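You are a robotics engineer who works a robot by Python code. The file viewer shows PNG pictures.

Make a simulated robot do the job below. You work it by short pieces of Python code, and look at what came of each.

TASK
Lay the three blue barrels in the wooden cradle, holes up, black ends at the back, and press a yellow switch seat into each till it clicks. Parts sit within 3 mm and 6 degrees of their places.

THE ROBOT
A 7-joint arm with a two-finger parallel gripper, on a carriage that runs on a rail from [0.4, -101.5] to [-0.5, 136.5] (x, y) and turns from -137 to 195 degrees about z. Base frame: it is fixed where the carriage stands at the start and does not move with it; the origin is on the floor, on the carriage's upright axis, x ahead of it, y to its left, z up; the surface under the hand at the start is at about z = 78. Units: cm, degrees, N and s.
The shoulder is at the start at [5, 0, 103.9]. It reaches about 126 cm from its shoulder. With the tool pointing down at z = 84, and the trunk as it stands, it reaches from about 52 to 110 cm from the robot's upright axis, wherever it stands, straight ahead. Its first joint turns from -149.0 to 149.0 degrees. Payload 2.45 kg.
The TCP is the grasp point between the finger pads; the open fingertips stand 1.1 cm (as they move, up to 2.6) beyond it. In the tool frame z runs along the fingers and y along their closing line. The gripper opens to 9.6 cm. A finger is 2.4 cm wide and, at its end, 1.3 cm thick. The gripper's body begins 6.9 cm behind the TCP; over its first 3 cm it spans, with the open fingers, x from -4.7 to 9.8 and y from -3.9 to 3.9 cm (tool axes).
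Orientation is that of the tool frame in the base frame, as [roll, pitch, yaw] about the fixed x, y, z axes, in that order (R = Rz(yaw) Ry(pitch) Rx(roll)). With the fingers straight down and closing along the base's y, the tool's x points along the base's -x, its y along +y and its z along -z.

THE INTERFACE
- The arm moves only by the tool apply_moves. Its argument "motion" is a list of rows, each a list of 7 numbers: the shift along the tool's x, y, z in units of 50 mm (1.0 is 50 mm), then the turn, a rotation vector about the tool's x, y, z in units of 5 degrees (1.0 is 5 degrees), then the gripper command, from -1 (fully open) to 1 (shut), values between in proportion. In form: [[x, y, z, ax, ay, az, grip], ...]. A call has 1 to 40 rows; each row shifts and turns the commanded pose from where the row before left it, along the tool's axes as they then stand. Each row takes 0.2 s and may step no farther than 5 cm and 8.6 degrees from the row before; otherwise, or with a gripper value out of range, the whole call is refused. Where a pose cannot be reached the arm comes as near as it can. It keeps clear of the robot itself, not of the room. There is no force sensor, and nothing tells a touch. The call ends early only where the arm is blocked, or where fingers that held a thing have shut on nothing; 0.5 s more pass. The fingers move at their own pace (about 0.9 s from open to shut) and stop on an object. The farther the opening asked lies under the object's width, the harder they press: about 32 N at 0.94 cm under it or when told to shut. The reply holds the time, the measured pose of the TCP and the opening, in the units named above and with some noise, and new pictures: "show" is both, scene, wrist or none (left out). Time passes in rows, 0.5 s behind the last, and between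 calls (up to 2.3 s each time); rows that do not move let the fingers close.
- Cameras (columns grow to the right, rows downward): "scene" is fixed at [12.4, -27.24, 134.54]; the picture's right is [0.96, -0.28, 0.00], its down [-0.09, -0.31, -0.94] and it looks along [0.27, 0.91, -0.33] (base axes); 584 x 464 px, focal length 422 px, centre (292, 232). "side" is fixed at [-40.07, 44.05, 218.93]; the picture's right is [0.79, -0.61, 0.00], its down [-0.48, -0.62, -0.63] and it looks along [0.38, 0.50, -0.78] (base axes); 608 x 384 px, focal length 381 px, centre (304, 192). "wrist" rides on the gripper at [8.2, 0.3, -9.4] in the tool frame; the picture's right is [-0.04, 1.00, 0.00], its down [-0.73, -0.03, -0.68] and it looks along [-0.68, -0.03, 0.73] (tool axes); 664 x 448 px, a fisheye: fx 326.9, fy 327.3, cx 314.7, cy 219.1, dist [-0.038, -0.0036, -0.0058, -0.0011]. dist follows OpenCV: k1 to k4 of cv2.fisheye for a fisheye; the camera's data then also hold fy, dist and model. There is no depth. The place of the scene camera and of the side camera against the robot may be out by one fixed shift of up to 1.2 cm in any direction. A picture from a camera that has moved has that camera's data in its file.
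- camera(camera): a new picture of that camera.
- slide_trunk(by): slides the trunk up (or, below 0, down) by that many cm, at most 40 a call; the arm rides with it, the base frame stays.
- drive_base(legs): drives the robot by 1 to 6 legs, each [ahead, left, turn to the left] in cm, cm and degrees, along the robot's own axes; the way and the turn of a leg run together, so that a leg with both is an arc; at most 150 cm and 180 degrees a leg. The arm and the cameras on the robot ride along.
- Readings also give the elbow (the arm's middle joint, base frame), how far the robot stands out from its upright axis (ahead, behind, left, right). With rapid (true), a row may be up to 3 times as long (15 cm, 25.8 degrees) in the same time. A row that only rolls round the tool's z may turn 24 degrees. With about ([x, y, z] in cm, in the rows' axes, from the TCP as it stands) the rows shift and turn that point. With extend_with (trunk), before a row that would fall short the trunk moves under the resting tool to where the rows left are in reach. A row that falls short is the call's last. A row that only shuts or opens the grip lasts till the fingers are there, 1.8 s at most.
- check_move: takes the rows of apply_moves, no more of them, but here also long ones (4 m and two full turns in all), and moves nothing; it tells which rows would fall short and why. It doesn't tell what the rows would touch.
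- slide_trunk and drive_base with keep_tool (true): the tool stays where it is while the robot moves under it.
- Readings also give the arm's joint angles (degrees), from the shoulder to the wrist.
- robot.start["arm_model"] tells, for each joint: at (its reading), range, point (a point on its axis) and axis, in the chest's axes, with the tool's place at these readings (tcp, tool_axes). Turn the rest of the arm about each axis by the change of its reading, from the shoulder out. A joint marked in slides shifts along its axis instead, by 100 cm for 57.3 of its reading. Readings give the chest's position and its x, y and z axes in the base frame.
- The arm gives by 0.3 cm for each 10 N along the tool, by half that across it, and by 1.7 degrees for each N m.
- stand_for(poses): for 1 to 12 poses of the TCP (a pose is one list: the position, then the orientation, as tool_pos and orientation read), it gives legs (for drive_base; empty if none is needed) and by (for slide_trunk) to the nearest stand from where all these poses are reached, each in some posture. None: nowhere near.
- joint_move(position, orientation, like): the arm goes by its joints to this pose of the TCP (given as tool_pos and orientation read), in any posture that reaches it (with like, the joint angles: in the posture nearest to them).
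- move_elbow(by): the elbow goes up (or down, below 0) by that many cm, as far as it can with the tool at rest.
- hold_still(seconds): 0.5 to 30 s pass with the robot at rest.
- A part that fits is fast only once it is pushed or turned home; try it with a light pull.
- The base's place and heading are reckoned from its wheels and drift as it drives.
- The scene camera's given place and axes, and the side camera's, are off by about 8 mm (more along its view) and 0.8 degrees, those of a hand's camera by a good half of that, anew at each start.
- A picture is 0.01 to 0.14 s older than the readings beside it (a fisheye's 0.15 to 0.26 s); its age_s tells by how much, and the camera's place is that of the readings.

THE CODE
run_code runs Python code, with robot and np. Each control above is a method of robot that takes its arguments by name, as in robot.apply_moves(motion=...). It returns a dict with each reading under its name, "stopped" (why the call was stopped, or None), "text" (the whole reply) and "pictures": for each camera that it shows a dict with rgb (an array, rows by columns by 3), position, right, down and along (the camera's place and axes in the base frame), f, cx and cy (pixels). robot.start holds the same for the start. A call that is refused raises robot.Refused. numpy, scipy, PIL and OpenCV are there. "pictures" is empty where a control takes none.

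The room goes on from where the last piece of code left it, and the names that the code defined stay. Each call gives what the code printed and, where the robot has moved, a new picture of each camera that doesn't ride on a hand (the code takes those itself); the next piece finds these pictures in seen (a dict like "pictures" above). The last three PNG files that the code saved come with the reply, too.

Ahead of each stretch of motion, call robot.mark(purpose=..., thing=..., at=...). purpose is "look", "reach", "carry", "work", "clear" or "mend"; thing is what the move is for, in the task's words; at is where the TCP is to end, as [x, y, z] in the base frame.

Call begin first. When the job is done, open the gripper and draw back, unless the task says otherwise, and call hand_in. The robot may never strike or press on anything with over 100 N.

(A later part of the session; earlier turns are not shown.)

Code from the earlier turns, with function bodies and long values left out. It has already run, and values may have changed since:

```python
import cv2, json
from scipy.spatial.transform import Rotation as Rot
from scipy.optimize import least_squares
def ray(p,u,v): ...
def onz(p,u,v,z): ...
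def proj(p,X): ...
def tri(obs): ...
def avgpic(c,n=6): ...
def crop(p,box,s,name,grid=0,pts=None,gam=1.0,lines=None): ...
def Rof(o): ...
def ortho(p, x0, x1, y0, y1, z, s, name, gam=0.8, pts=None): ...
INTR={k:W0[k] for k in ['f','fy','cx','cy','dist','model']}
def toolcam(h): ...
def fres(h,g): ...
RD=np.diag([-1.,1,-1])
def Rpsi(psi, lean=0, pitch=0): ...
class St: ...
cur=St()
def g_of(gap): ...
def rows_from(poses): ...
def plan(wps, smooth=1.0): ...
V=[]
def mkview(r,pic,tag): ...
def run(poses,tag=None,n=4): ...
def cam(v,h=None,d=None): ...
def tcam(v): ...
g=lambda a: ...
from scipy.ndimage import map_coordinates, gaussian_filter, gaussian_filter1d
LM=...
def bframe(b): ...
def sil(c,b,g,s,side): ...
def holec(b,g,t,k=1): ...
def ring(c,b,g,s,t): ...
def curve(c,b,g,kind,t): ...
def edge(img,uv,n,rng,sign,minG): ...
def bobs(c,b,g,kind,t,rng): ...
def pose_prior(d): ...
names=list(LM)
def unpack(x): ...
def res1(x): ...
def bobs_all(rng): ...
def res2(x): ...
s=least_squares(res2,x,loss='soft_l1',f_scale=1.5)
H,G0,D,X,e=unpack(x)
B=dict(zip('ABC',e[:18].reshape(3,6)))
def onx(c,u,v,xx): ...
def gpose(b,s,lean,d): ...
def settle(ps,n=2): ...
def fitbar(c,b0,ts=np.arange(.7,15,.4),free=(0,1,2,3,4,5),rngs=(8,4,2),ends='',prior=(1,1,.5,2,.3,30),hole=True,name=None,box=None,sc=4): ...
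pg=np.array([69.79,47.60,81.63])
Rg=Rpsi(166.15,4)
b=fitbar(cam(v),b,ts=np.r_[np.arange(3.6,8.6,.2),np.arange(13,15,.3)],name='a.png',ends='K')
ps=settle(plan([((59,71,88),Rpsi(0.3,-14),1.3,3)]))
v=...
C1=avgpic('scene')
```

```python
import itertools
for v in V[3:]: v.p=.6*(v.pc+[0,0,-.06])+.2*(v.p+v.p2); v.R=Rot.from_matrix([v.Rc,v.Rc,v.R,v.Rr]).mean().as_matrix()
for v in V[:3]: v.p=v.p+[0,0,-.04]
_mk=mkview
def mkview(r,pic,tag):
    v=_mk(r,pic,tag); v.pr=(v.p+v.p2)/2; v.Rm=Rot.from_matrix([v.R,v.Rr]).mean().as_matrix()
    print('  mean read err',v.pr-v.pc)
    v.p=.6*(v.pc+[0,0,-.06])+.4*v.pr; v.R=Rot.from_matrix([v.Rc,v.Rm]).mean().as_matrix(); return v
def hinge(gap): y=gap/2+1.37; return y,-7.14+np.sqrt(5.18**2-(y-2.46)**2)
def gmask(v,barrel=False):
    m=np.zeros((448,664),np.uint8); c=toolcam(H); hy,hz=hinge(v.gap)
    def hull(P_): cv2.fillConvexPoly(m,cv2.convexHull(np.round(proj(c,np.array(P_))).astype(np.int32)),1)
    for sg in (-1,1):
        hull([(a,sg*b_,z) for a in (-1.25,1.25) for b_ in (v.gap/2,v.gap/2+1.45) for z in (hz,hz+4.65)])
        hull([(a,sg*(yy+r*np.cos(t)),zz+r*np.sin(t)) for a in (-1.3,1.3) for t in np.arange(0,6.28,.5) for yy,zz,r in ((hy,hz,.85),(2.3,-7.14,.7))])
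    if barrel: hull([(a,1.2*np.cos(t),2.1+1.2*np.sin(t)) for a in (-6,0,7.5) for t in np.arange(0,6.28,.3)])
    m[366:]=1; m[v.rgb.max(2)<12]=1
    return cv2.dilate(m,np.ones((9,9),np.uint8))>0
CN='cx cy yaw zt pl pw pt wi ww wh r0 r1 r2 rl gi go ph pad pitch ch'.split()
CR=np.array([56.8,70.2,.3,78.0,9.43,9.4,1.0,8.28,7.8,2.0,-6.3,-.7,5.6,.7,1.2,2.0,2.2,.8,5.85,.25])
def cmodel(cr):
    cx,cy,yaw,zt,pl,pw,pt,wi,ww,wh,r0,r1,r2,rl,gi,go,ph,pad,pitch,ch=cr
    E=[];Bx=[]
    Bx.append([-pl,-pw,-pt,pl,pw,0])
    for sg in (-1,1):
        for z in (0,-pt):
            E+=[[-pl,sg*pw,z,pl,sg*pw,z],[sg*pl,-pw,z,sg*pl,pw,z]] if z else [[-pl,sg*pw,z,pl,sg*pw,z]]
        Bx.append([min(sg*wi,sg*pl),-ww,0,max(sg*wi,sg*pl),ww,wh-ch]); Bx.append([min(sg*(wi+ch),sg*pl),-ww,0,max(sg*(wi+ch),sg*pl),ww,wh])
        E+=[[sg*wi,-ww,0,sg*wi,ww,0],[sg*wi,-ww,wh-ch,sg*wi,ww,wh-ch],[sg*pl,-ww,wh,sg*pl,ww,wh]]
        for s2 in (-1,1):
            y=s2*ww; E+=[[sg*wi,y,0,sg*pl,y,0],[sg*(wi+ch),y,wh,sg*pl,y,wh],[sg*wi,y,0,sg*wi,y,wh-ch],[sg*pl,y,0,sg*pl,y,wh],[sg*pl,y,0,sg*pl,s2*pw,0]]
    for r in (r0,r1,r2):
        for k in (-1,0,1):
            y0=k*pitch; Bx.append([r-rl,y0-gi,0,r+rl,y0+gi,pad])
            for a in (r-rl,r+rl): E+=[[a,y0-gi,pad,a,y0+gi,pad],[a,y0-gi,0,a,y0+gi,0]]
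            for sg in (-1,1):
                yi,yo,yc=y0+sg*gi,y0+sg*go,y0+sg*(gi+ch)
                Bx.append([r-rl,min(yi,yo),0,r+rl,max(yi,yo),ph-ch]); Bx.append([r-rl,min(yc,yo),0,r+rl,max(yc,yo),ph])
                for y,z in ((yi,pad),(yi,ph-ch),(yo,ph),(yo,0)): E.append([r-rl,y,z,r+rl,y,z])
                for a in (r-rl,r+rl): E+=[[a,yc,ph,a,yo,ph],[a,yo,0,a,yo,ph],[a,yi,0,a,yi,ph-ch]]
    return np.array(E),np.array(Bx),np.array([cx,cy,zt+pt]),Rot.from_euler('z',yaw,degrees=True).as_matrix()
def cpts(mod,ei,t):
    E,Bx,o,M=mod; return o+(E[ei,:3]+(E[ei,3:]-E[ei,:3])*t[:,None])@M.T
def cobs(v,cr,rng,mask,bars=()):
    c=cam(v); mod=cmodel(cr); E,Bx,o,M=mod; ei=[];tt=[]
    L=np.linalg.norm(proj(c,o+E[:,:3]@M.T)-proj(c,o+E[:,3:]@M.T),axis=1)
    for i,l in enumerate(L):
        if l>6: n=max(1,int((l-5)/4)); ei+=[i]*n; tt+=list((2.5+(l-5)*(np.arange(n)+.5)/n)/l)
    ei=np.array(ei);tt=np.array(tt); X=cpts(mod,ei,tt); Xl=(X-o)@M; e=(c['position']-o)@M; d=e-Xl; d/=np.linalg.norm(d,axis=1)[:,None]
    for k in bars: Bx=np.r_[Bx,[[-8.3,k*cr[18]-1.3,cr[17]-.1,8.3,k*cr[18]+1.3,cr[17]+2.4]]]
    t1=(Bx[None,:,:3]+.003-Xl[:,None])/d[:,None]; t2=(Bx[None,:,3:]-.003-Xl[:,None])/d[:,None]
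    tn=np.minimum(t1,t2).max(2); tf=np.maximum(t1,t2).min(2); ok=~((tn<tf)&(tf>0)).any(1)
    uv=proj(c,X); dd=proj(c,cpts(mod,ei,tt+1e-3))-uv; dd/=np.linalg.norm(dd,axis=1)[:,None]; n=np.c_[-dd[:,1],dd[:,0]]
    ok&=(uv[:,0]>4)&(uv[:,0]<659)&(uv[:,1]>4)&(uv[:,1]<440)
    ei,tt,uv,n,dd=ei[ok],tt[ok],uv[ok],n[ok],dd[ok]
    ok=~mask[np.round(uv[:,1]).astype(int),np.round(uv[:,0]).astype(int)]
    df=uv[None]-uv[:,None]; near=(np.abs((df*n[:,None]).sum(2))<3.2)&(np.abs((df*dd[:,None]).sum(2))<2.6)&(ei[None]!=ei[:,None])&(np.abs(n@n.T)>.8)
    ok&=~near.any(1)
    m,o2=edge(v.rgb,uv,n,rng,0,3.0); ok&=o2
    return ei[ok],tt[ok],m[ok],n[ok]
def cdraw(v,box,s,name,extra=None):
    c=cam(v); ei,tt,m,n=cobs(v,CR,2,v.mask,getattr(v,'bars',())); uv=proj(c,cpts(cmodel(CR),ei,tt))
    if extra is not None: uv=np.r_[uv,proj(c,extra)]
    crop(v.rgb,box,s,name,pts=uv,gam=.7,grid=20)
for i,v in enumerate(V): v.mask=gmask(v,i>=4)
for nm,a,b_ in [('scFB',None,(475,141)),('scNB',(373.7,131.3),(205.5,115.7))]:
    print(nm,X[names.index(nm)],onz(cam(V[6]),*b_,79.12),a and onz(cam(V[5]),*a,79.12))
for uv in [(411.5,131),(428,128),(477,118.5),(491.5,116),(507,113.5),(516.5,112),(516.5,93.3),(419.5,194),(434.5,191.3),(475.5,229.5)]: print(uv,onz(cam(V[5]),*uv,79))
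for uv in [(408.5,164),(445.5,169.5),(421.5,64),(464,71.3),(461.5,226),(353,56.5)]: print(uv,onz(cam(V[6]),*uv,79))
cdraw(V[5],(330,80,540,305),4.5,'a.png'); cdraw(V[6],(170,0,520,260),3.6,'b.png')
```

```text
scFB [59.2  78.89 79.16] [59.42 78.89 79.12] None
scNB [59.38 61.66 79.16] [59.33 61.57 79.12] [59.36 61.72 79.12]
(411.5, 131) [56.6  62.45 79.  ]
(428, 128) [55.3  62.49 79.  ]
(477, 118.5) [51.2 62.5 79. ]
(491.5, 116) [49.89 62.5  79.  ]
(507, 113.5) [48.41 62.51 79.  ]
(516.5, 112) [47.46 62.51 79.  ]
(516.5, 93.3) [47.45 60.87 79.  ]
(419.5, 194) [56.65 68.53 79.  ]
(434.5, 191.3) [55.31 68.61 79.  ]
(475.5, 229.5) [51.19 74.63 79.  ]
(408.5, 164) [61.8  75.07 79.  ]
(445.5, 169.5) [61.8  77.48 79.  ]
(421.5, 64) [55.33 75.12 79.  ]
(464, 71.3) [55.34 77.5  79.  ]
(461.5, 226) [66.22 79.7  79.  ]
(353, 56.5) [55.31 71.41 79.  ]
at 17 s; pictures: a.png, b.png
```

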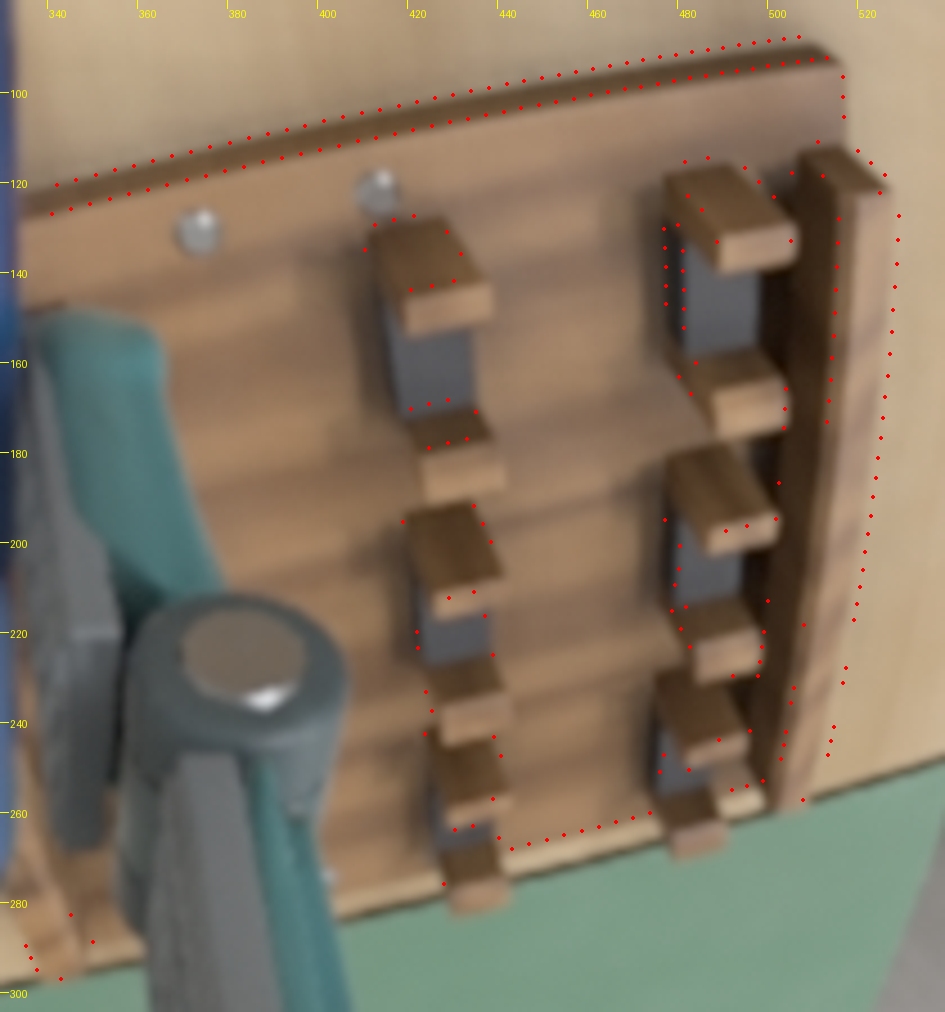

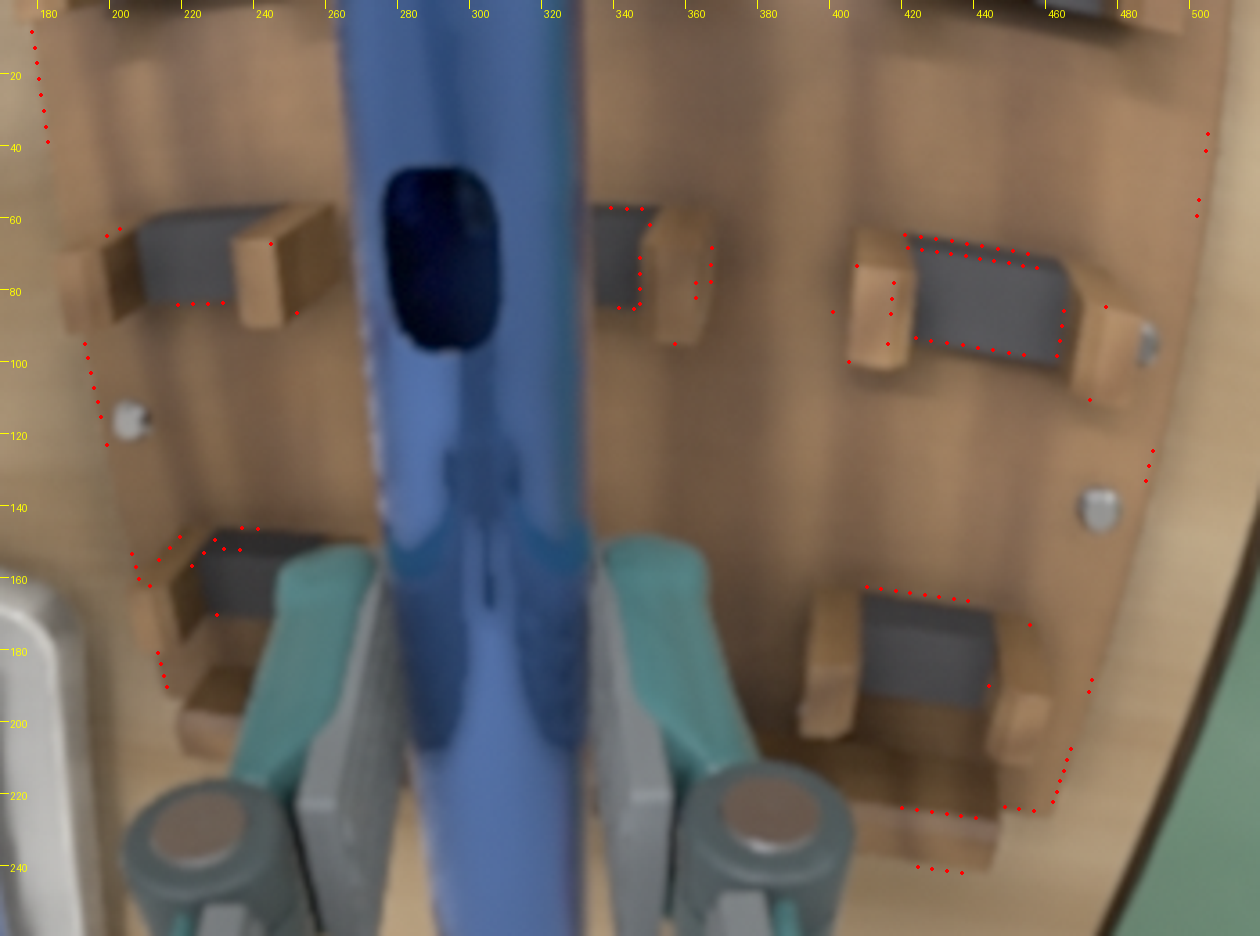

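```python
CR=np.array([56.83,70.27,.2,78.0,9.4,9.4,1.0,8.35,7.8,1.95,-6.3,-.8,5.65,.7,1.2,1.85,2.2,.85,6.0,.25])
BG=np.array([1.145,15.44,5.16,.86,.53,3.1])
def level(img,uv,n,rng,dl):
    # outermost place where the blue tint stands dl above the background
    s=np.arange(-rng-3,rng+4.01,.25); q=uv[:,None,:]+s[None,:,None]*n[:,None,:]
    pr=map_coordinates(img,[q[...,1],q[...,0]],order=1,mode='nearest'); bg=pr[:,-6:].mean(1); th=bg+dl
    off=np.zeros(len(uv)); ok=np.zeros(len(uv),bool)
    for i in range(len(uv)):
        j=np.nonzero(pr[i]>th[i])[0]
        if len(j) and j[-1]<len(s)-8 and pr[i,:12].max()>th[i]+8:
            j=j[-1]; off[i]=s[j]+.25*(pr[i,j]-th[i])/(pr[i,j]-pr[i,j+1]); ok[i]=True
    return uv+off[:,None]*n,ok&(uv[:,0]>3)&(uv[:,0]<660)&(uv[:,1]>2)&(uv[:,1]<444)
_bobs=bobs
def bobs(c,b,g,kind,t,rng):
    if kind in 'LR':
        uv=proj(c,curve(c,b,g,kind,t)); d=proj(c,curve(c,b,g,kind,t+1e-3))-uv; d/=np.linalg.norm(d,axis=1)[:,None]; n=np.c_[-d[:,1],d[:,0]]
        o,M=bframe(b); n*=np.sign(((uv-proj(c,o+np.outer(t,M[:,0])))*n).sum(1))[:,None]
        m,ok=level(c['rgb'][...,2]-c['rgb'][...,0],uv,n,rng,9); t,m,n=t[ok],m[ok],n[ok]
    else: t,m,n=_bobs(c,b,g,kind,t,rng)
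    if c.get('mask') is not None and len(t):
        ok=~c['mask'][np.clip(np.round(m[:,1]).astype(int),0,447),np.clip(np.round(m[:,0]).astype(int),0,663)]; t,m,n=t[ok],m[ok],n[ok]
    return t,m,n
LM['scFB'][6]=(475,141); LM['scNB'].update({5:(373.7,131.3),6:(205.5,115.7)})
hobs=[((152.5,244),(463.3,235.3)),((199,231.5),(410.5,226)),((207.3,230.2),(402,224.8)),((224.7,229.2),(383.6,224.7))]
for v in V: v.m0=gmask(v)
def allobs(rng):
    OB=[];OC=[]
    for i,v in enumerate(V):
        OC.append(cobs(v,CR,rng,v.mask)); c=cam(v); c['mask']=v.mask
        for k in ('ABC' if i<4 else 'AC'):
            t=np.arange(.7,15,.7)
            for kind in 'LR': OB.append((i,k,kind,*bobs(c,B[k],BG,kind,t[np.abs(t-BG[2])>1.1],rng)))
            OB.append((i,k,'H',*bobs(c,B[k],BG,'H',np.arange(0.05,6.28,.3),rng)))
            if i==1 or (i==0 and k=='B'): OB.append((i,k,'O',*bobs(c,B[k],BG,'O',np.linspace(-.7,.7,6),rng)))
            if i<2 or k=='B': OB.append((i,k,'K',*bobs(c,B[k],BG,'K',np.linspace(-.7,.7,6),rng)))
    return [o for o in OB if len(o[3])],OC
NV=len(V)
def res3(x):
    h,g,D,X,e=unpack(x); cs=[cam(V[i],h,D[i]) for i in range(NV)]; bb=dict(zip('ABC',e[:18].reshape(3,6))); bg=e[18:24]; cr=e[24:44]; bias=e[44]
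    r=[res1(x),[(bg[5]-3)/.5,(cr[19]-.25)/.05,(cr[3]-78)/.3,bias],[bb[k][4]/.1 for k in 'ABC'],[(bb['A'][2]-bb['B'][2])/.02,(bb['C'][2]-bb['B'][2])/.02]]
    tcx=toolcam(h)
    for a,b_ in hobs:
        A_,B_=onx(tcx,*a,g[3]),onx(tcx,*b_,g[3]); r.append([(A_[1]+B_[1])/.03,(A_[2]-B_[2])/.04])
    for i,k,kind,t,m,n in OB: r.append((((proj(cs[i],curve(cs[i],bb[k],bg,kind,t))-m)*n).sum(1)+(bias if kind in 'LR' else 0))/1.0)
    mod=cmodel(cr)
    for i,(ei,tt,m,n) in enumerate(OC):
        if len(ei): r.append(((proj(cs[i],cpts(mod,ei,tt))-m)*n).sum(1)/.8)
    return np.concatenate(r)
import time; T=time.time()
x=np.r_[H,G0,np.concatenate([v.d for v in V]),X.ravel(),B['A'],B['B'],B['C'],BG,CR,0]
for rng in (3,2,1.5):
    OB,OC=allobs(rng); s=least_squares(res3,x,loss='soft_l1',f_scale=1.0,max_nfev=6); x=s.x
    H,G0,D,X,e=unpack(x); B=dict(zip('ABC',e[:18].reshape(3,6))); BG=e[18:24]; CR=e[24:44]
    for i in range(NV): V[i].d=D[i]
    print(time.time()-T,s.cost)
x3=x.copy()
print(H,G0,D,B,BG,e[44],dict(zip(CN,np.round(CR,2).tolist())),np.sqrt(np.mean(s.fun[190:]**2)),[len(o[0]) for o in OC],np.sqrt(np.diag(np.linalg.inv(s.jac.T@s.jac)))[:6],sep='\n')
cdraw(V[5],(330,80,540,305),4.5,'a.png'); cdraw(V[6],(170,0,520,260),3.6,'b.png')
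```

```text
Traceback (most recent call last):
  File "code18", line 53, in <module>
    OB,OC=allobs(rng); s=least_squares(res3,x,loss='soft_l1',f_scale=1.0,max_nfev=6); x=s.x
                         ~~~~~~~~~~~~~^^^^^^^^^^^^^^^^^^^^^^^^^^^^^^^^^^^^^^^^^^^^^^
  File "code18", line 41, in res3
    r=[res1(x),[(bg[5]-3)/.5,(cr[19]-.25)/.05,(cr[3]-78)/.3,bias],[bb[k][4]/.1 for k in 'ABC'],[(bb['A'][2]-bb['B'][2])/.02,(bb['C'][2]-bb['B'][2])/.02]]
       ~~~~^^^
  File "code10", line 67, in res1
    r.append((proj(cs[i],X[idx])-np.array([LM[names[j]][i] for j in idx])).ravel()/.5)
              ~~~~~~~~~~~~~~~~~~^~~~~~~~~~~~~~~~~~~~~~~~~~~~~~~~~~~~~~~~~
ValueError: operands could not be broadcast together with shapes (0,2) (0,)
at 17 s; pictures: none, as the robot has not moved
```

```python
def res1(x):
    h,g,D,X,_=unpack(x); cs=[cam(V[i],h,D[i]) for i in range(NV)]
    r=[fres(h,g)*.5,h[:3]/.35,h[3:]/.4]+[pose_prior(d)*(1 if i<3 else 1.6) for i,d in enumerate(D)]
    for i in range(NV):
        idx=[j for j,k in enumerate(names) if i in LM[k]]
        if idx: r.append((proj(cs[i],X[idx])-np.array([LM[names[j]][i] for j in idx])).ravel()/.5)
    return np.concatenate(r)
T=time.time()
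for rng in (3,2,1.5):
    OB,OC=allobs(rng); s=least_squares(res3,x,loss='soft_l1',f_scale=1.0,max_nfev=8); x=s.x
    H,G0,D,X,e=unpack(x); B=dict(zip('ABC',e[:18].reshape(3,6))); BG=e[18:24]; CR=e[24:44]
    for i in range(NV): V[i].d=D[i]
    print(time.time()-T,s.cost)
x3=x.copy()
print(H,G0,D,B,BG,e[44],dict(zip(CN,np.round(CR,2).tolist())),np.sqrt(np.mean(s.fun[190:]**2)),[len(o[0]) for o in OC],np.sqrt(np.diag(np.linalg.inv(s.jac.T@s.jac)))[:6],sep='\n')
cdraw(V[5],(330,80,540,305),4.5,'a.png'); cdraw(V[6],(170,0,520,260),3.6,'b.png')
```

```text
3.4865736961364746 889.5117146206476
8.350239038467407 338.7139783485481
11.88847017288208 263.91145155324074
[-0.31  0.28  0.3  -0.29  0.65 -0.29]
[ 1.18  1.04 -3.28  1.4   6.01 -3.76  4.91]
[[ 0.04 -0.    0.   -0.01 -0.06 -0.02]
 [-0.05 -0.02 -0.08 -0.02  0.01 -0.18]
 [-0.03 -0.    0.08 -0.09 -0.05 -0.18]
 [ 0.01  0.08  0.08 -0.11 -0.02 -0.05]
 [-0.02 -0.02 -0.03 -0.    0.01 -0.03]
 [ 0.03 -0.03  0.02  0.01 -0.01  0.44]
 [-0.01  0.01 -0.05 -0.06  0.    0.32]]
{'A': array([ 62.72,  43.68,  79.5 , -13.09,  -0.03,  29.4 ]), 'B': array([ 79.62,  45.03,  79.5 , 165.96,  -0.01, -21.28]), 'C': array([ 65.25,  53.87,  79.49, -13.95,   0.02,  23.56])}
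[ 1.09 15.42  5.13  0.86  0.53  3.09]
1.5977449046270373
{'cx': 56.76, 'cy': 70.28, 'yaw': 0.21, 'zt': 77.97, 'pl': 9.35, 'pw': 9.5, 'pt': 1.1, 'wi': 8.24, 'ww': 7.97, 'wh': 1.94, 'r0': -6.22, 'r1': -0.8, 'r2': 5.6, 'rl': 0.69, 'gi': 1.18, 'go': 1.97, 'ph': 2.4, 'pad': 1.03, 'pitch': 6.01, 'ch': 0.23}
0.5002124986368883
[167, 125, 193, 200, 145, 299, 273]
[0.04 0.03 0.13 0.05 0.06 0.12]
at 17 s; pictures: a.png, b.png
```

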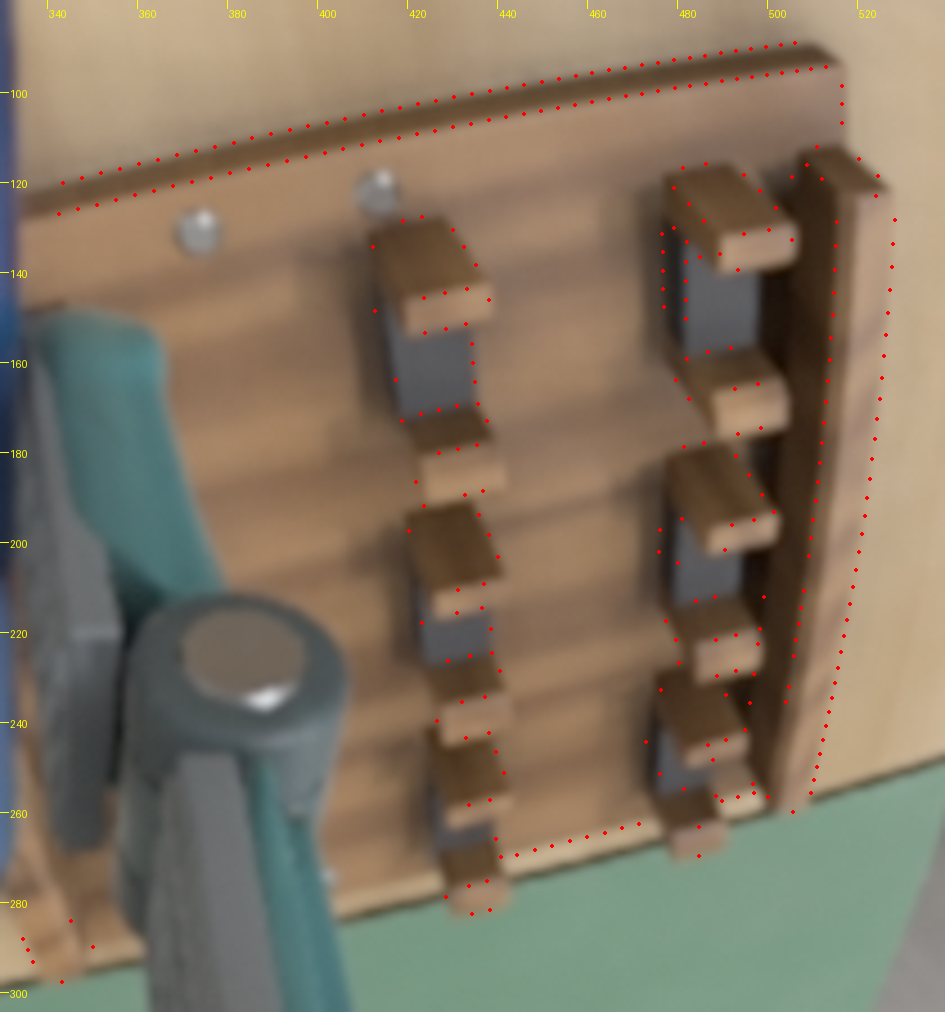

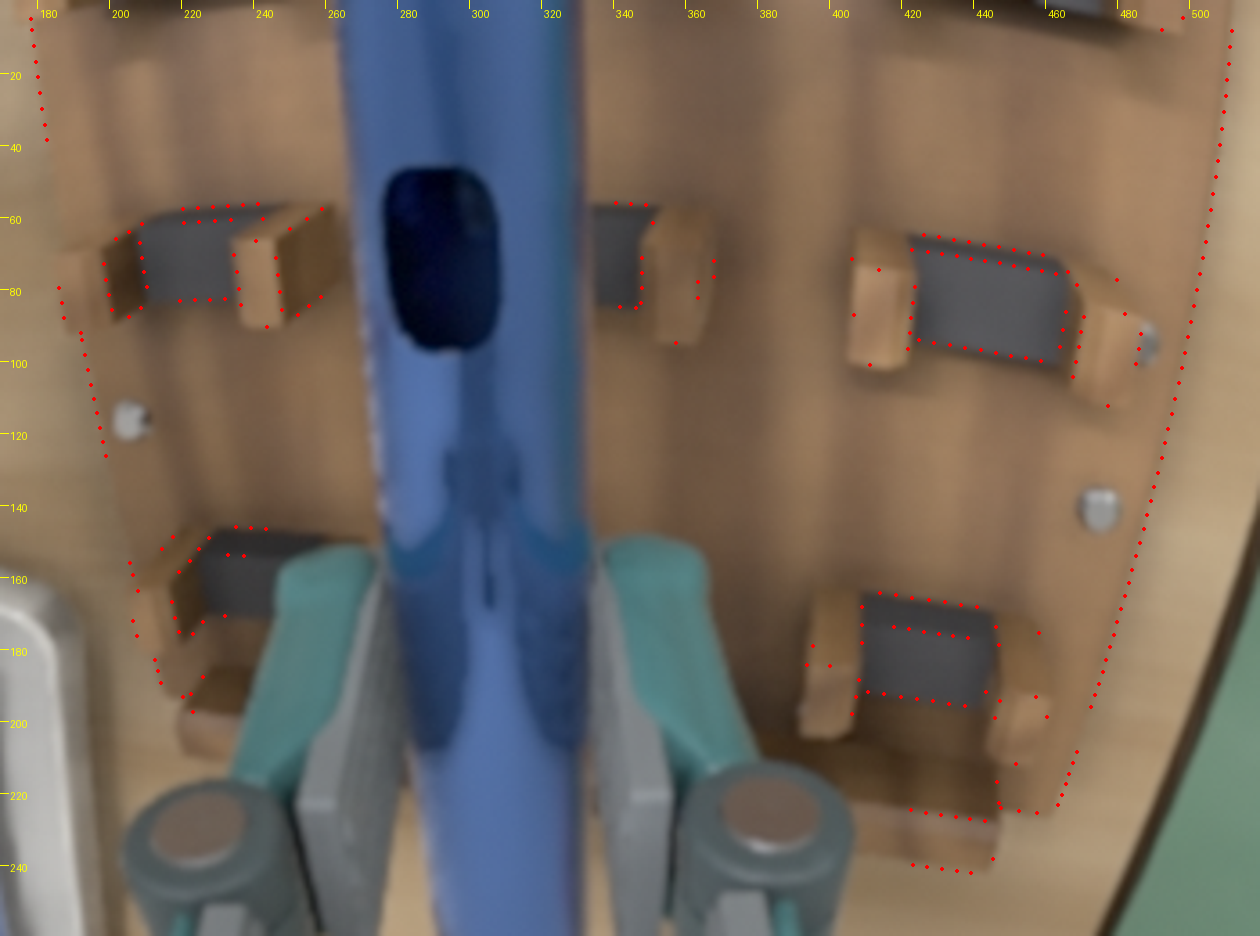

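```python
BG[0]=1.11; BIAS=1.2
def fitbar(c,b0,ts=np.arange(.7,15,.3),free=(0,1,2,3,4,5),rngs=(6,3,2),ends='',prior=(1,1,.05,2,.15,30),hole=True,name=None,box=None,sc=4):
    b=np.array(b0,float); free=list(free); b0=b.copy()
    for rng in rngs:
        O=[(kind,*bobs(c,b,BG,kind,ts,rng)) for kind in 'LR']
        if hole: O.append(('H',*bobs(c,b,BG,'H',np.arange(0.05,6.28,.15),rng)))
        for kind in ends: O.append((kind,*bobs(c,b,BG,kind,np.linspace(-.7,.7,8),rng)))
        def f(y):
            bb=b.copy(); bb[free]=y[:-1]
            return np.concatenate([((proj(c,curve(c,bb,BG,kind,t))-m)*n).sum(1)+(y[-1] if kind in 'LR' else 0) for kind,t,m,n in O if len(t)]+[(bb-b0)/np.array(prior),[(y[-1]-BIAS)/1]])
        s=least_squares(f,np.r_[b[free],BIAS],loss='soft_l1',f_scale=.5); b[free]=s.x[:-1]
    print('bar',b,'bias %.2f rms %.2f'%(s.x[-1],np.sqrt(np.mean(s.fun**2))),'n',[len(o[1]) for o in O])
    if name:
        uv=np.concatenate([proj(c,curve(c,b,BG,kind,t)) for kind,t,m,n in O if len(t)])
        crop(c['rgb'],box or (190,0,420,290),sc,name,pts=uv,gam=.8,grid=20)
    return b
def vpose(v): return v.p+v.d[:3],Rot.from_rotvec(np.radians(v.d[3:])).as_matrix()@v.R
def hcam(v):
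    # camera in an upright hand frame: origin TCP, x ahead, z up
    c=toolcam(H); return dict(INTR,rgb=v.rgb,mask=gmask(v),**{k:RD@c[k] for k in ['position','right','down','along']})
def bxf(b,p,R):
    o,M=bframe(b); a=Rot.from_matrix(R@M).as_euler('ZYX',degrees=True); return np.r_[p+R@o,a[0],a[1],-a[2]]
def tohand(b,p,R): Q=RD@R.T; return bxf(b,-Q@p,Q)
def toworld(b,p,R): return bxf(b,p,R@RD)
bh0=tohand(B['B'],*vpose(V[4])); print(bh0)
for i in (4,5,6): bh=fitbar(hcam(V[i]),bh0,ts=np.arange(3.2,15,.2),ends='K',name='a.png')
print(toworld(bh,*vpose(V[6])))
c=cam(V[1]); pts=[]
for k in 'ABC':
    o,M=bframe(B[k])
    for s_ in (0,15.42,16.0,16.5): pts+=list(proj(c,ring(c,B[k],BG,s_,np.linspace(-1.5,1.5,5))))
crop(V[1].rgb,(310,35,365,170),9,'b.png',pts=pts,gam=.8,grid=10)
crop(V[1].rgb,(155,20,210,155),9,'c.png',pts=pts,gam=.8,grid=10)
```

```text
[-10.18  -0.04  -2.04  -0.13  -0.03 -17.29]
bar [-10.2    0.01  -2.04  -0.1   -0.04 -13.24] bias 1.10 rms 0.17 n [26, 36, 7, 8]
bar [-10.2    0.04  -2.02  -0.29  -0.04 -14.05] bias 1.45 rms 0.57 n [28, 36, 19, 8]
bar [-10.19   0.01  -1.98  -0.41   0.1  -11.22] bias 1.07 rms 1.21 n [40, 36, 20, 8]
[48.8  70.46 85.97  0.22  0.07  2.79]
at 17 s; pictures: a.png, b.png, c.png
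```

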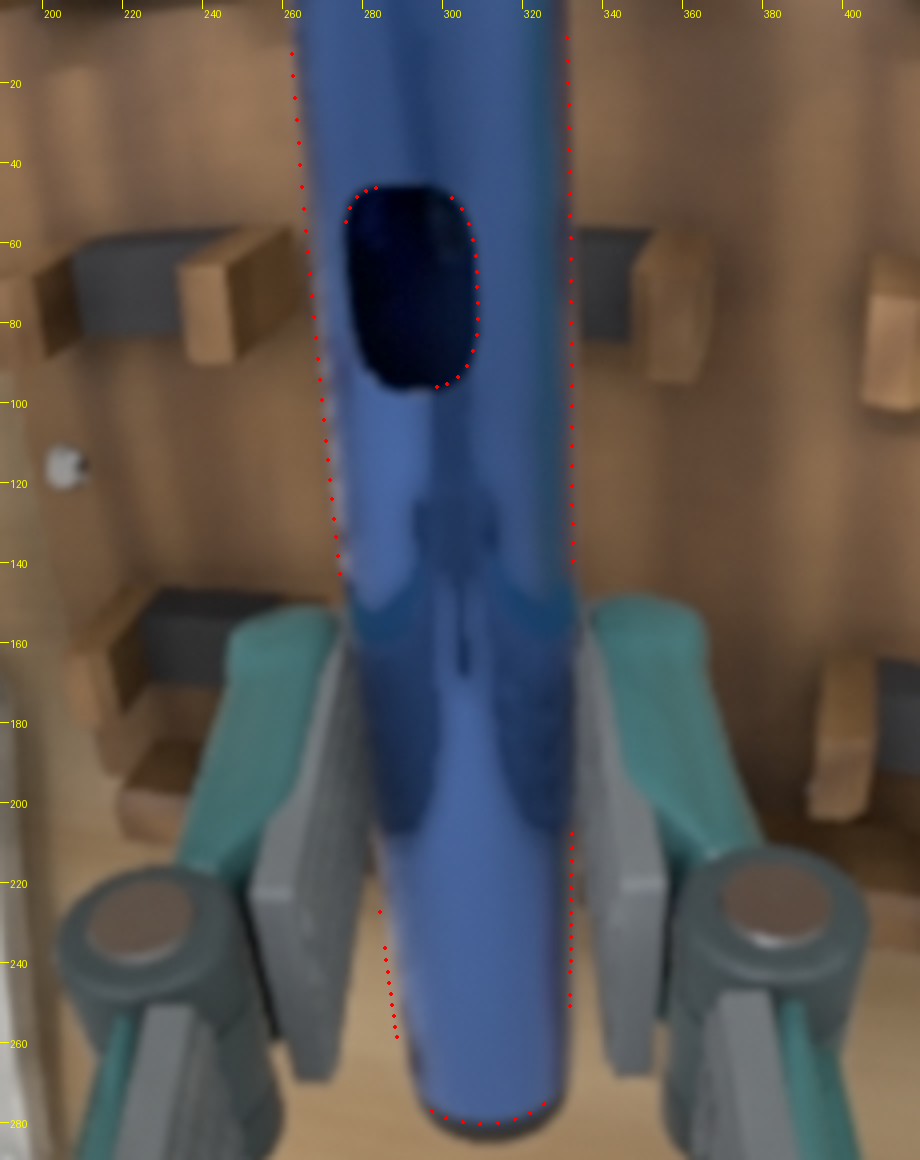

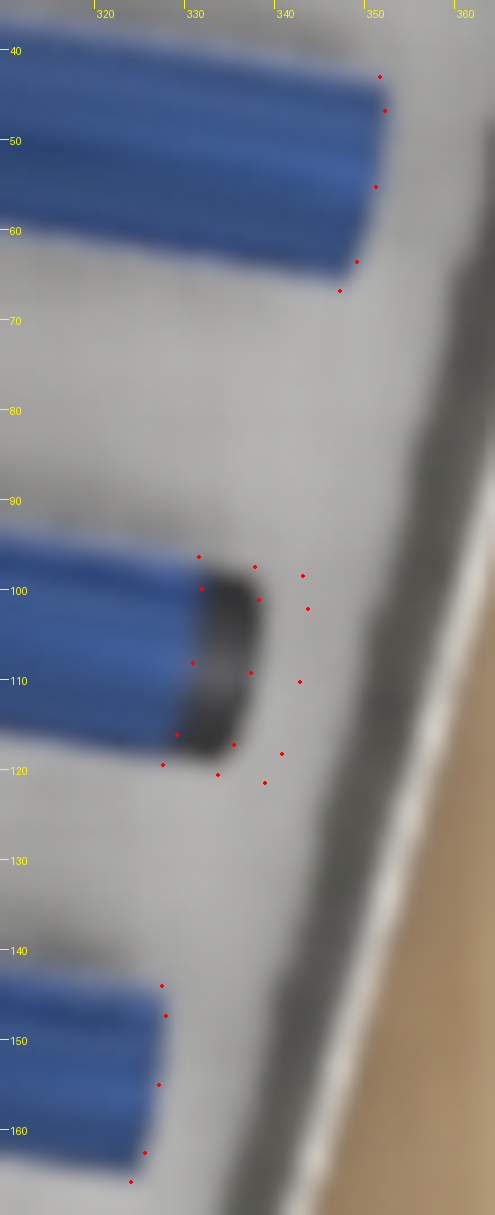

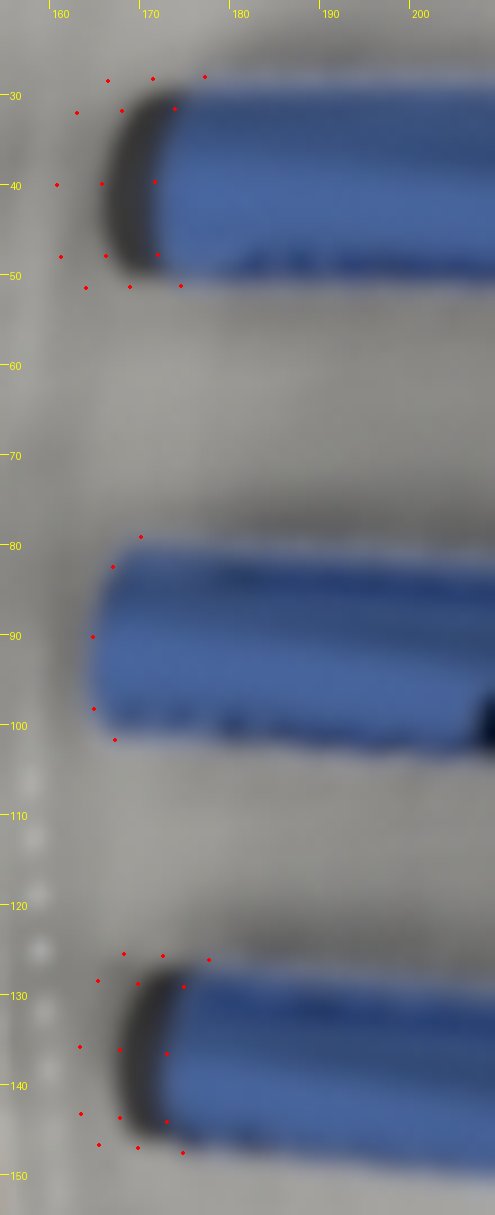

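```python
_gm=gmask
yy,xx=np.mgrid[:448,:664]; OUT=np.hypot(xx-314.7,yy-219.1)>334
def gmask(v,barrel=False):
    w=St(); w.gap=v.gap; w.rgb=np.where(OUT[...,None],0,255*np.ones((1,1,3))); return _gm(w,barrel)
def locate(v,barrel=False,bars=(),mask=None):
    v.mask=gmask(v,barrel) if mask is None else mask; v.bars=bars; mod=cmodel(CR)
    for rng in (4,2.5,1.5):
        ei,tt,m,n=cobs(v,CR,rng,v.mask,bars); Xw=cpts(mod,ei,tt)
        s=least_squares(lambda d:np.r_[((proj(cam(v,H,d),Xw)-m)*n).sum(1)/.8,d[:3]/.1,d[3:]/[.15,.15,.3]],v.d,loss='soft_l1'); v.d=s.x
    p,R=vpose(v); v.ep=p-v.pc; v.eR=Rot.from_matrix(R@v.Rc.T)
    print('located: off cmd',v.ep,np.degrees(v.eR.as_rotvec()),'n',len(ei),'rms %.2f'%np.sqrt(np.mean(s.fun**2)))
def slot(k,z=81.22):
    M=Rot.from_euler('z',CR[2],degrees=True).as_matrix(); o=np.array([CR[0],CR[1],z])+M@[-8.01,k*6.0,0]; return np.r_[o,CR[2],0,0]
def tool_for(bh,bw):
    oh,Mh=bframe(bh); ow,Mw=bframe(bw); Q=Mw@Mh.T; return ow-Q@oh,Q@RD
bh=fitbar(hcam(V[4]),bh0,ts=np.arange(3.2,15,.2),ends='K')
b6=fitbar(hcam(V[6]),bh,ts=np.array([3.3]),ends='K',free=(0,4,5))
pT,RT=tool_for(bh,slot(0)); print(pT,Rot.from_matrix(RT@RD).as_euler('ZYX',degrees=True))
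RT=Rot.from_euler('z',-.25,degrees=True).as_matrix()@RT
v=run(settle(plan([(pT+[0,0,1.8],RT,1.3,1.2)])),'B low')
locate(v,True); print(toworld(bh,*vpose(v)),slot(0))
cdraw(v,(120,0,560,320),3,'a.png')
crop(avgpic('scene'),(300,250,410,330),9,'c.png',grid=10,gam=.7)
```

```text
bar [-10.19   0.02  -2.02  -0.11   0.02 -13.32] bias 1.07 rms 0.37 n [26, 36, 42, 8]
bar [-10.18   0.02  -2.02  -0.11  -0.   -12.89] bias 1.30 rms 0.42 n [1, 1, 42, 8]
[58.94 70.75 83.18] [  0.32   0.01 -13.32]
rows 7 stopped None t 18.4 pos [58.95, 70.75, 84.91] err [ 0.01 -0.   -0.07] rot err [-0.08  0.09  0.33] gap 2.25 q [-54.6, 91.3, 13.5, 13.5, -7.9, -102.1, 53.3] chest [-0.03, -0.01, 103.86]
  mean read err [ 0.08  0.03 -0.1 ]
view 7 B low
located: off cmd [-0.02  0.07 -0.15] [-0.19  0.07  0.36] n 343 rms 0.51
[48.73 70.29 82.89  0.32  0.07  0.19] [48.75 70.25 81.22  0.21  0.    0.  ]
at 18 s; pictures: scene, side, a.png, c.png
```

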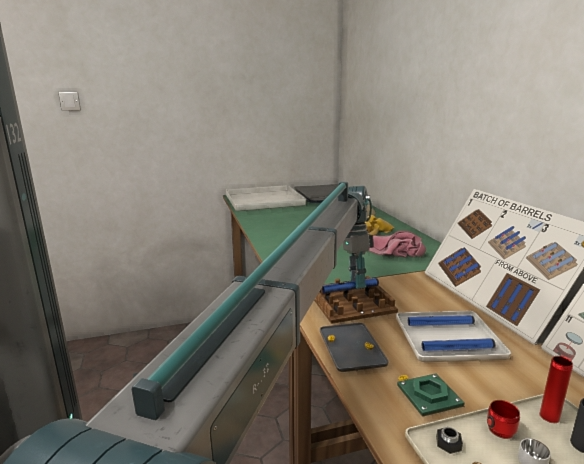

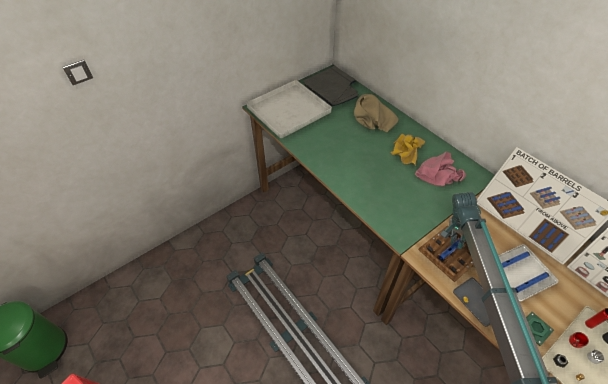

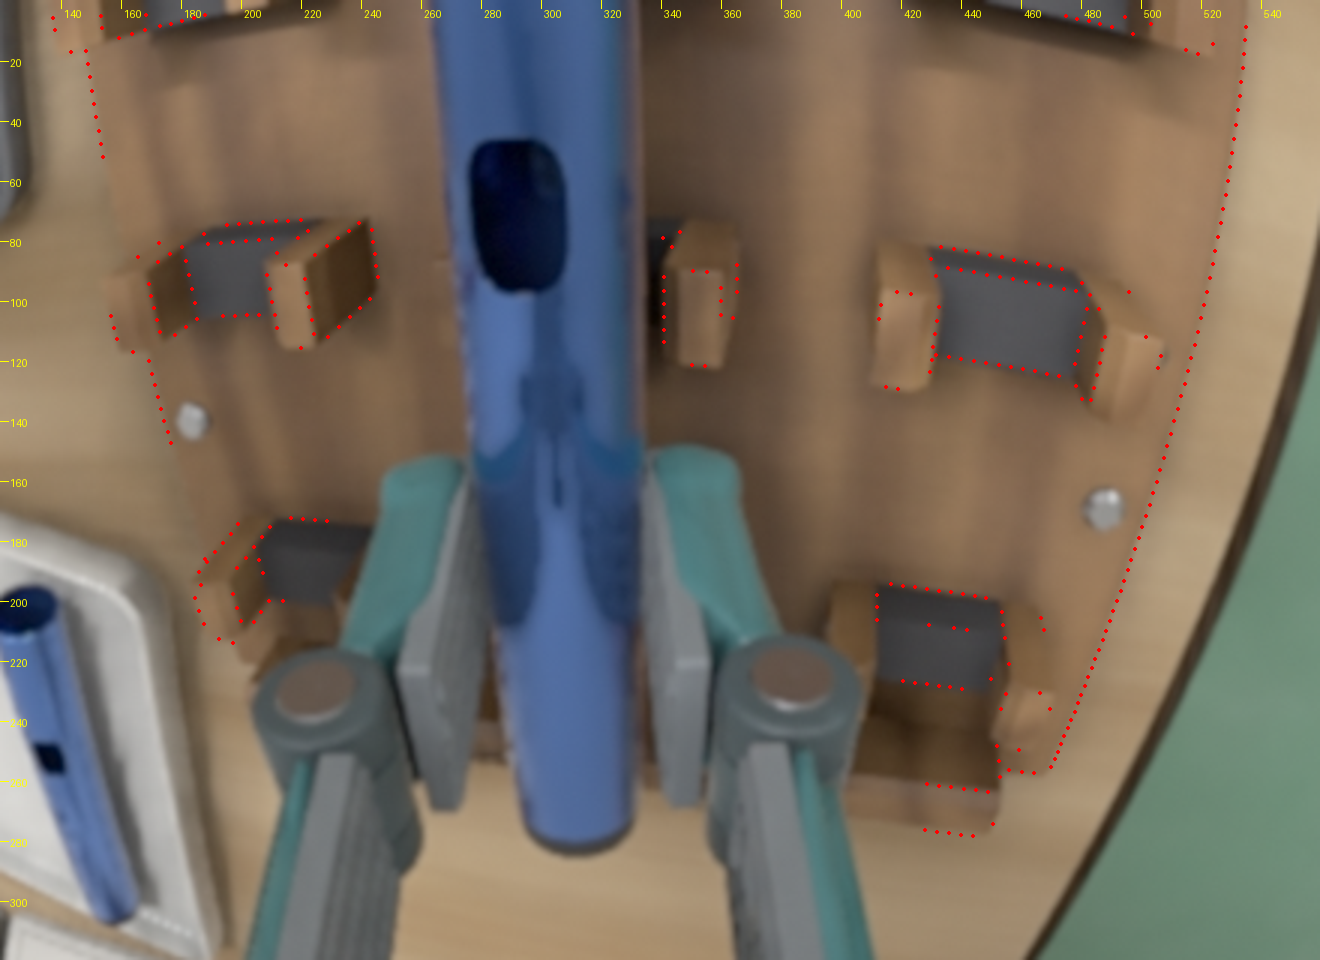

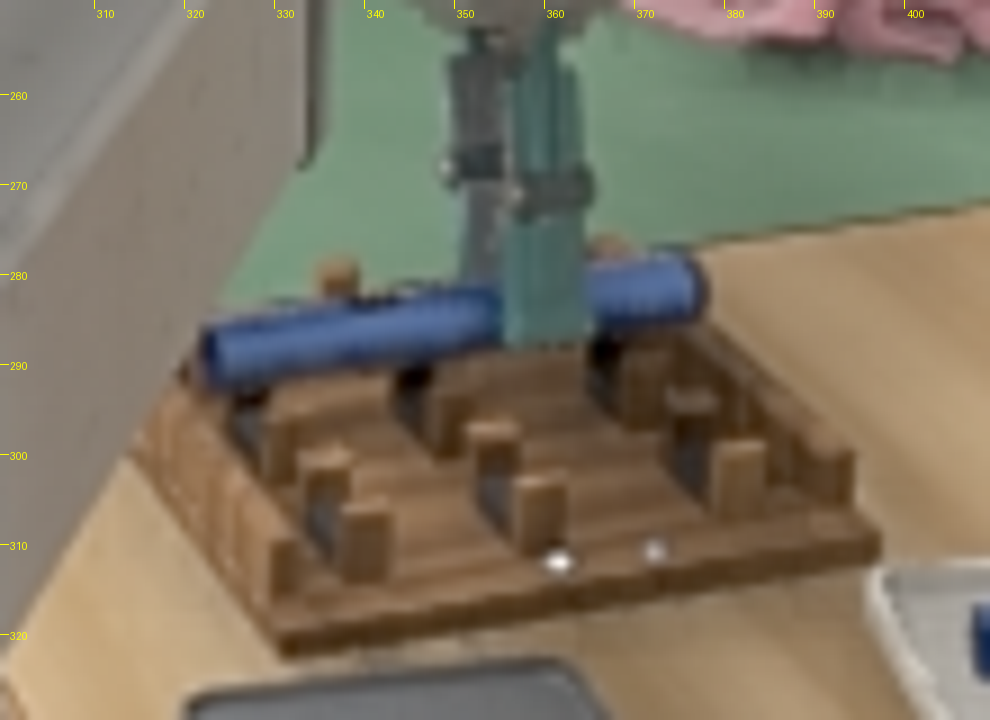

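```python
def corrected(v,bh,bw):
    p,R=tool_for(bh,bw); return p-v.ep,v.eR.inv().as_matrix()@R
pT,RT=corrected(v,bh,slot(0,81.2)); print(pT)
v=run(settle(plan([(pT,RT,1.3,.6)]),1),'B set')
locate(v,True); b=fitbar(hcam(v),bh,ts=np.array([3.3]),ends='K',free=(0,4,5)); print(toworld(b,*vpose(v)),slot(0))
cdraw(v,(120,0,560,320),3,'a.png')
```

```text
[58.96 70.69 83.31]
rows 6 stopped None t 19.7 pos [58.96, 70.58, 83.3] err [ 0.   -0.11 -0.01] rot err [ 0.12  0.06 -0.06] gap 2.25 q [-54.5, 90.3, 13.4, 13.4, -7.6, -100.8, 53.7] chest [-0.03, 0.0, 103.86]
  mean read err [ 0.1  -0.03 -0.02]
view 8 B set
located: off cmd [-0.05  0.03  0.14] [-0.01 -0.08  0.12] n 378 rms 0.53
bar [-10.18   0.02  -2.02  -0.11   0.02 -12.88] bias 0.95 rms 0.50 n [1, 1, 42, 8]
[48.73 70.25 81.46 -0.03 -0.14  0.26] [48.75 70.25 81.22  0.21  0.    0.  ]
at 20 s; pictures: scene, side, a.png
```

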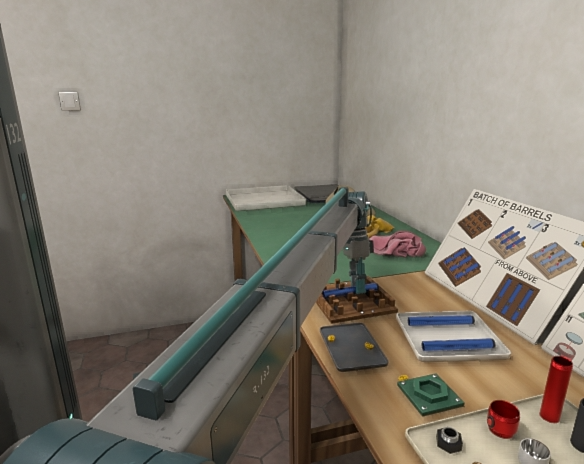

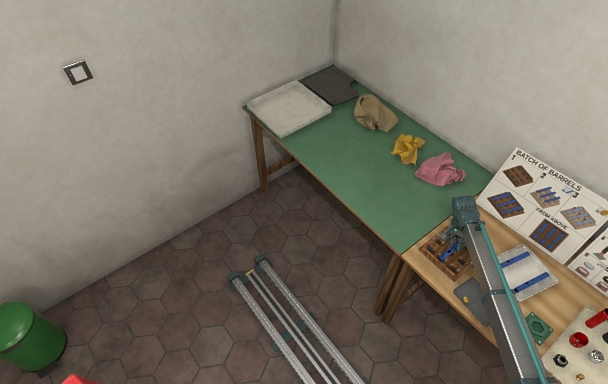

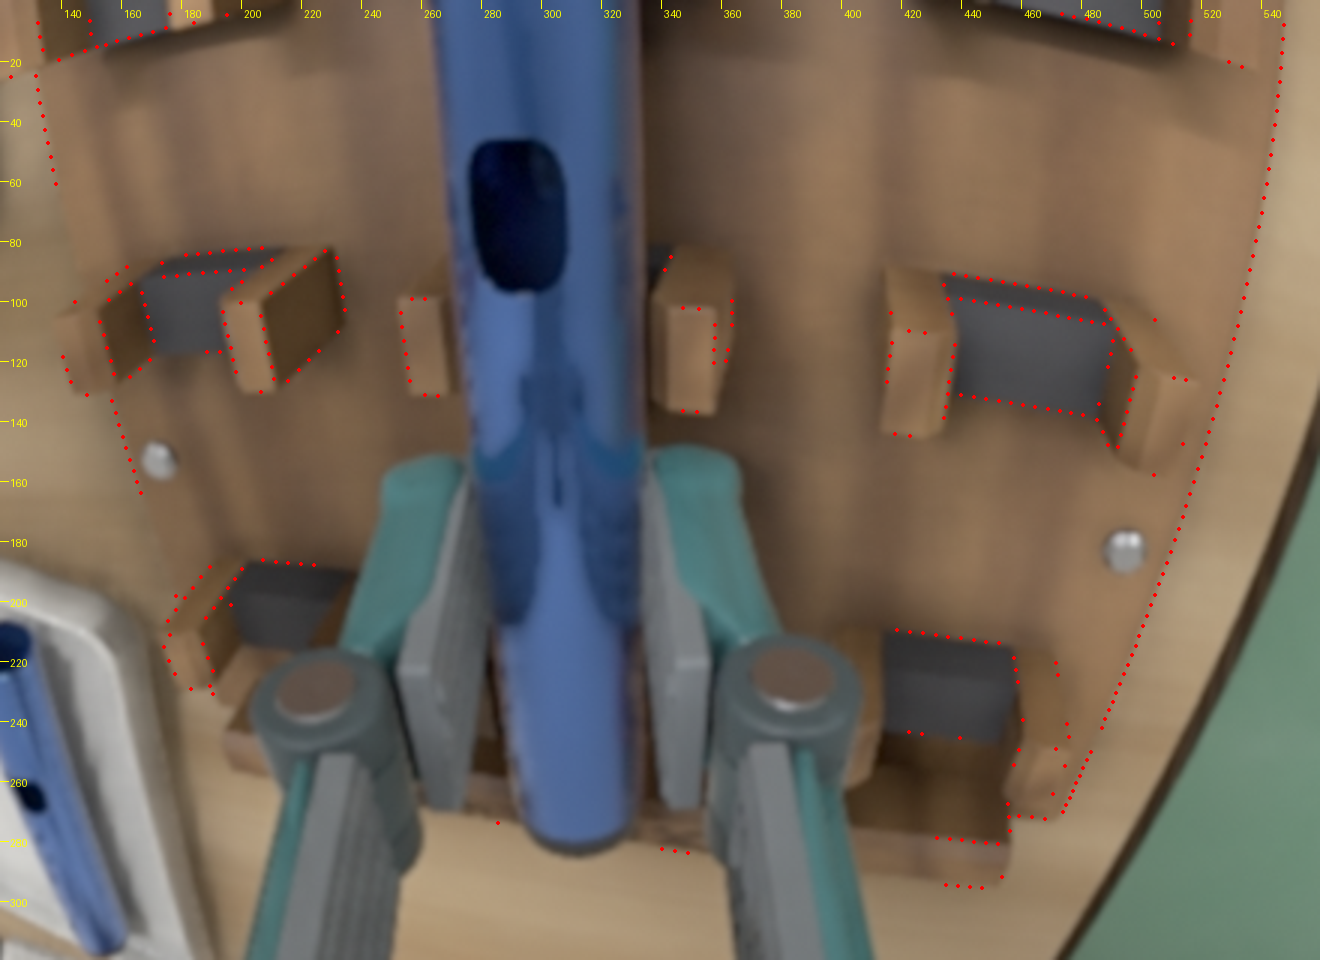

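```python
w=avgpic('wrist'); print(w['age_s'],np.abs(w['rgb']-V[8].rgb).mean())
v=mkview(cur.last,w,'B set2'); locate(v,True); print(toworld(bh,*vpose(v)))
```

```text
0.24 3.0355007268657963
  mean read err [ 0.1  -0.03 -0.02]
located: off cmd [-0.05  0.03  0.14] [-0.02 -0.08  0.12] n 390 rms 0.53
[48.73 70.25 81.46 -0.03 -0.14 -0.18]
at 20 s; pictures: none, as the robot has not moved
```

```python
def settle(ps,n=3): return ps+[ps[-1]]*n
def then(ps,wps,**kw):
    sv=(cur.p,cur.R,cur.gap); cur.p,cur.R,cur.gap=ps[-1]
    try: return ps+plan(wps,**kw)
    finally: cur.p,cur.R,cur.gap=sv
pr=cur.p+[0,0,-.05]; Rr=cur.R.copy(); up=pr-Rr[:,2]*5
robot.mark(purpose='clear',thing='middle blue barrel',at=up.tolist())
v=run([(pr,Rr,g) for g in (1.3,1.8,2.2,2.6,3.0,3.3,3.3,3.3)],'B released')
locate(v,True); c=cam(v); c['mask']=gmask(v)
b=fitbar(c,slot(0),ts=np.arange(3.2,15,.2),ends='K',prior=(1,1,.2,2,.15,30),name='a.png')
print(tohand(b,*vpose(v)))
```

```text
rows 8 stopped None t 22.0 pos [58.89, 70.8, 83.16] err [-0.07  0.11 -0.1 ] rot err [ 0.12  0.16 -0.06] gap 3.29 q [-54.5, 90.3, 13.4, 13.4, -7.6, -100.8, 53.7] chest [-0.03, -0.01, 103.86]
  mean read err [ 0.05  0.09 -0.11]
view 10 B released
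located: off cmd [-0.01  0.03 -0.11] [ 0.06 -0.04  0.15] n 389 rms 0.51
bar [48.78 70.19 81.29  0.52 -0.04  2.1 ] bias 1.33 rms 1.12 n [57, 59, 42, 8]
[-10.17  -0.08  -1.91   0.41  -0.03 -10.97]
at 22 s; pictures: scene, side, a.png
```

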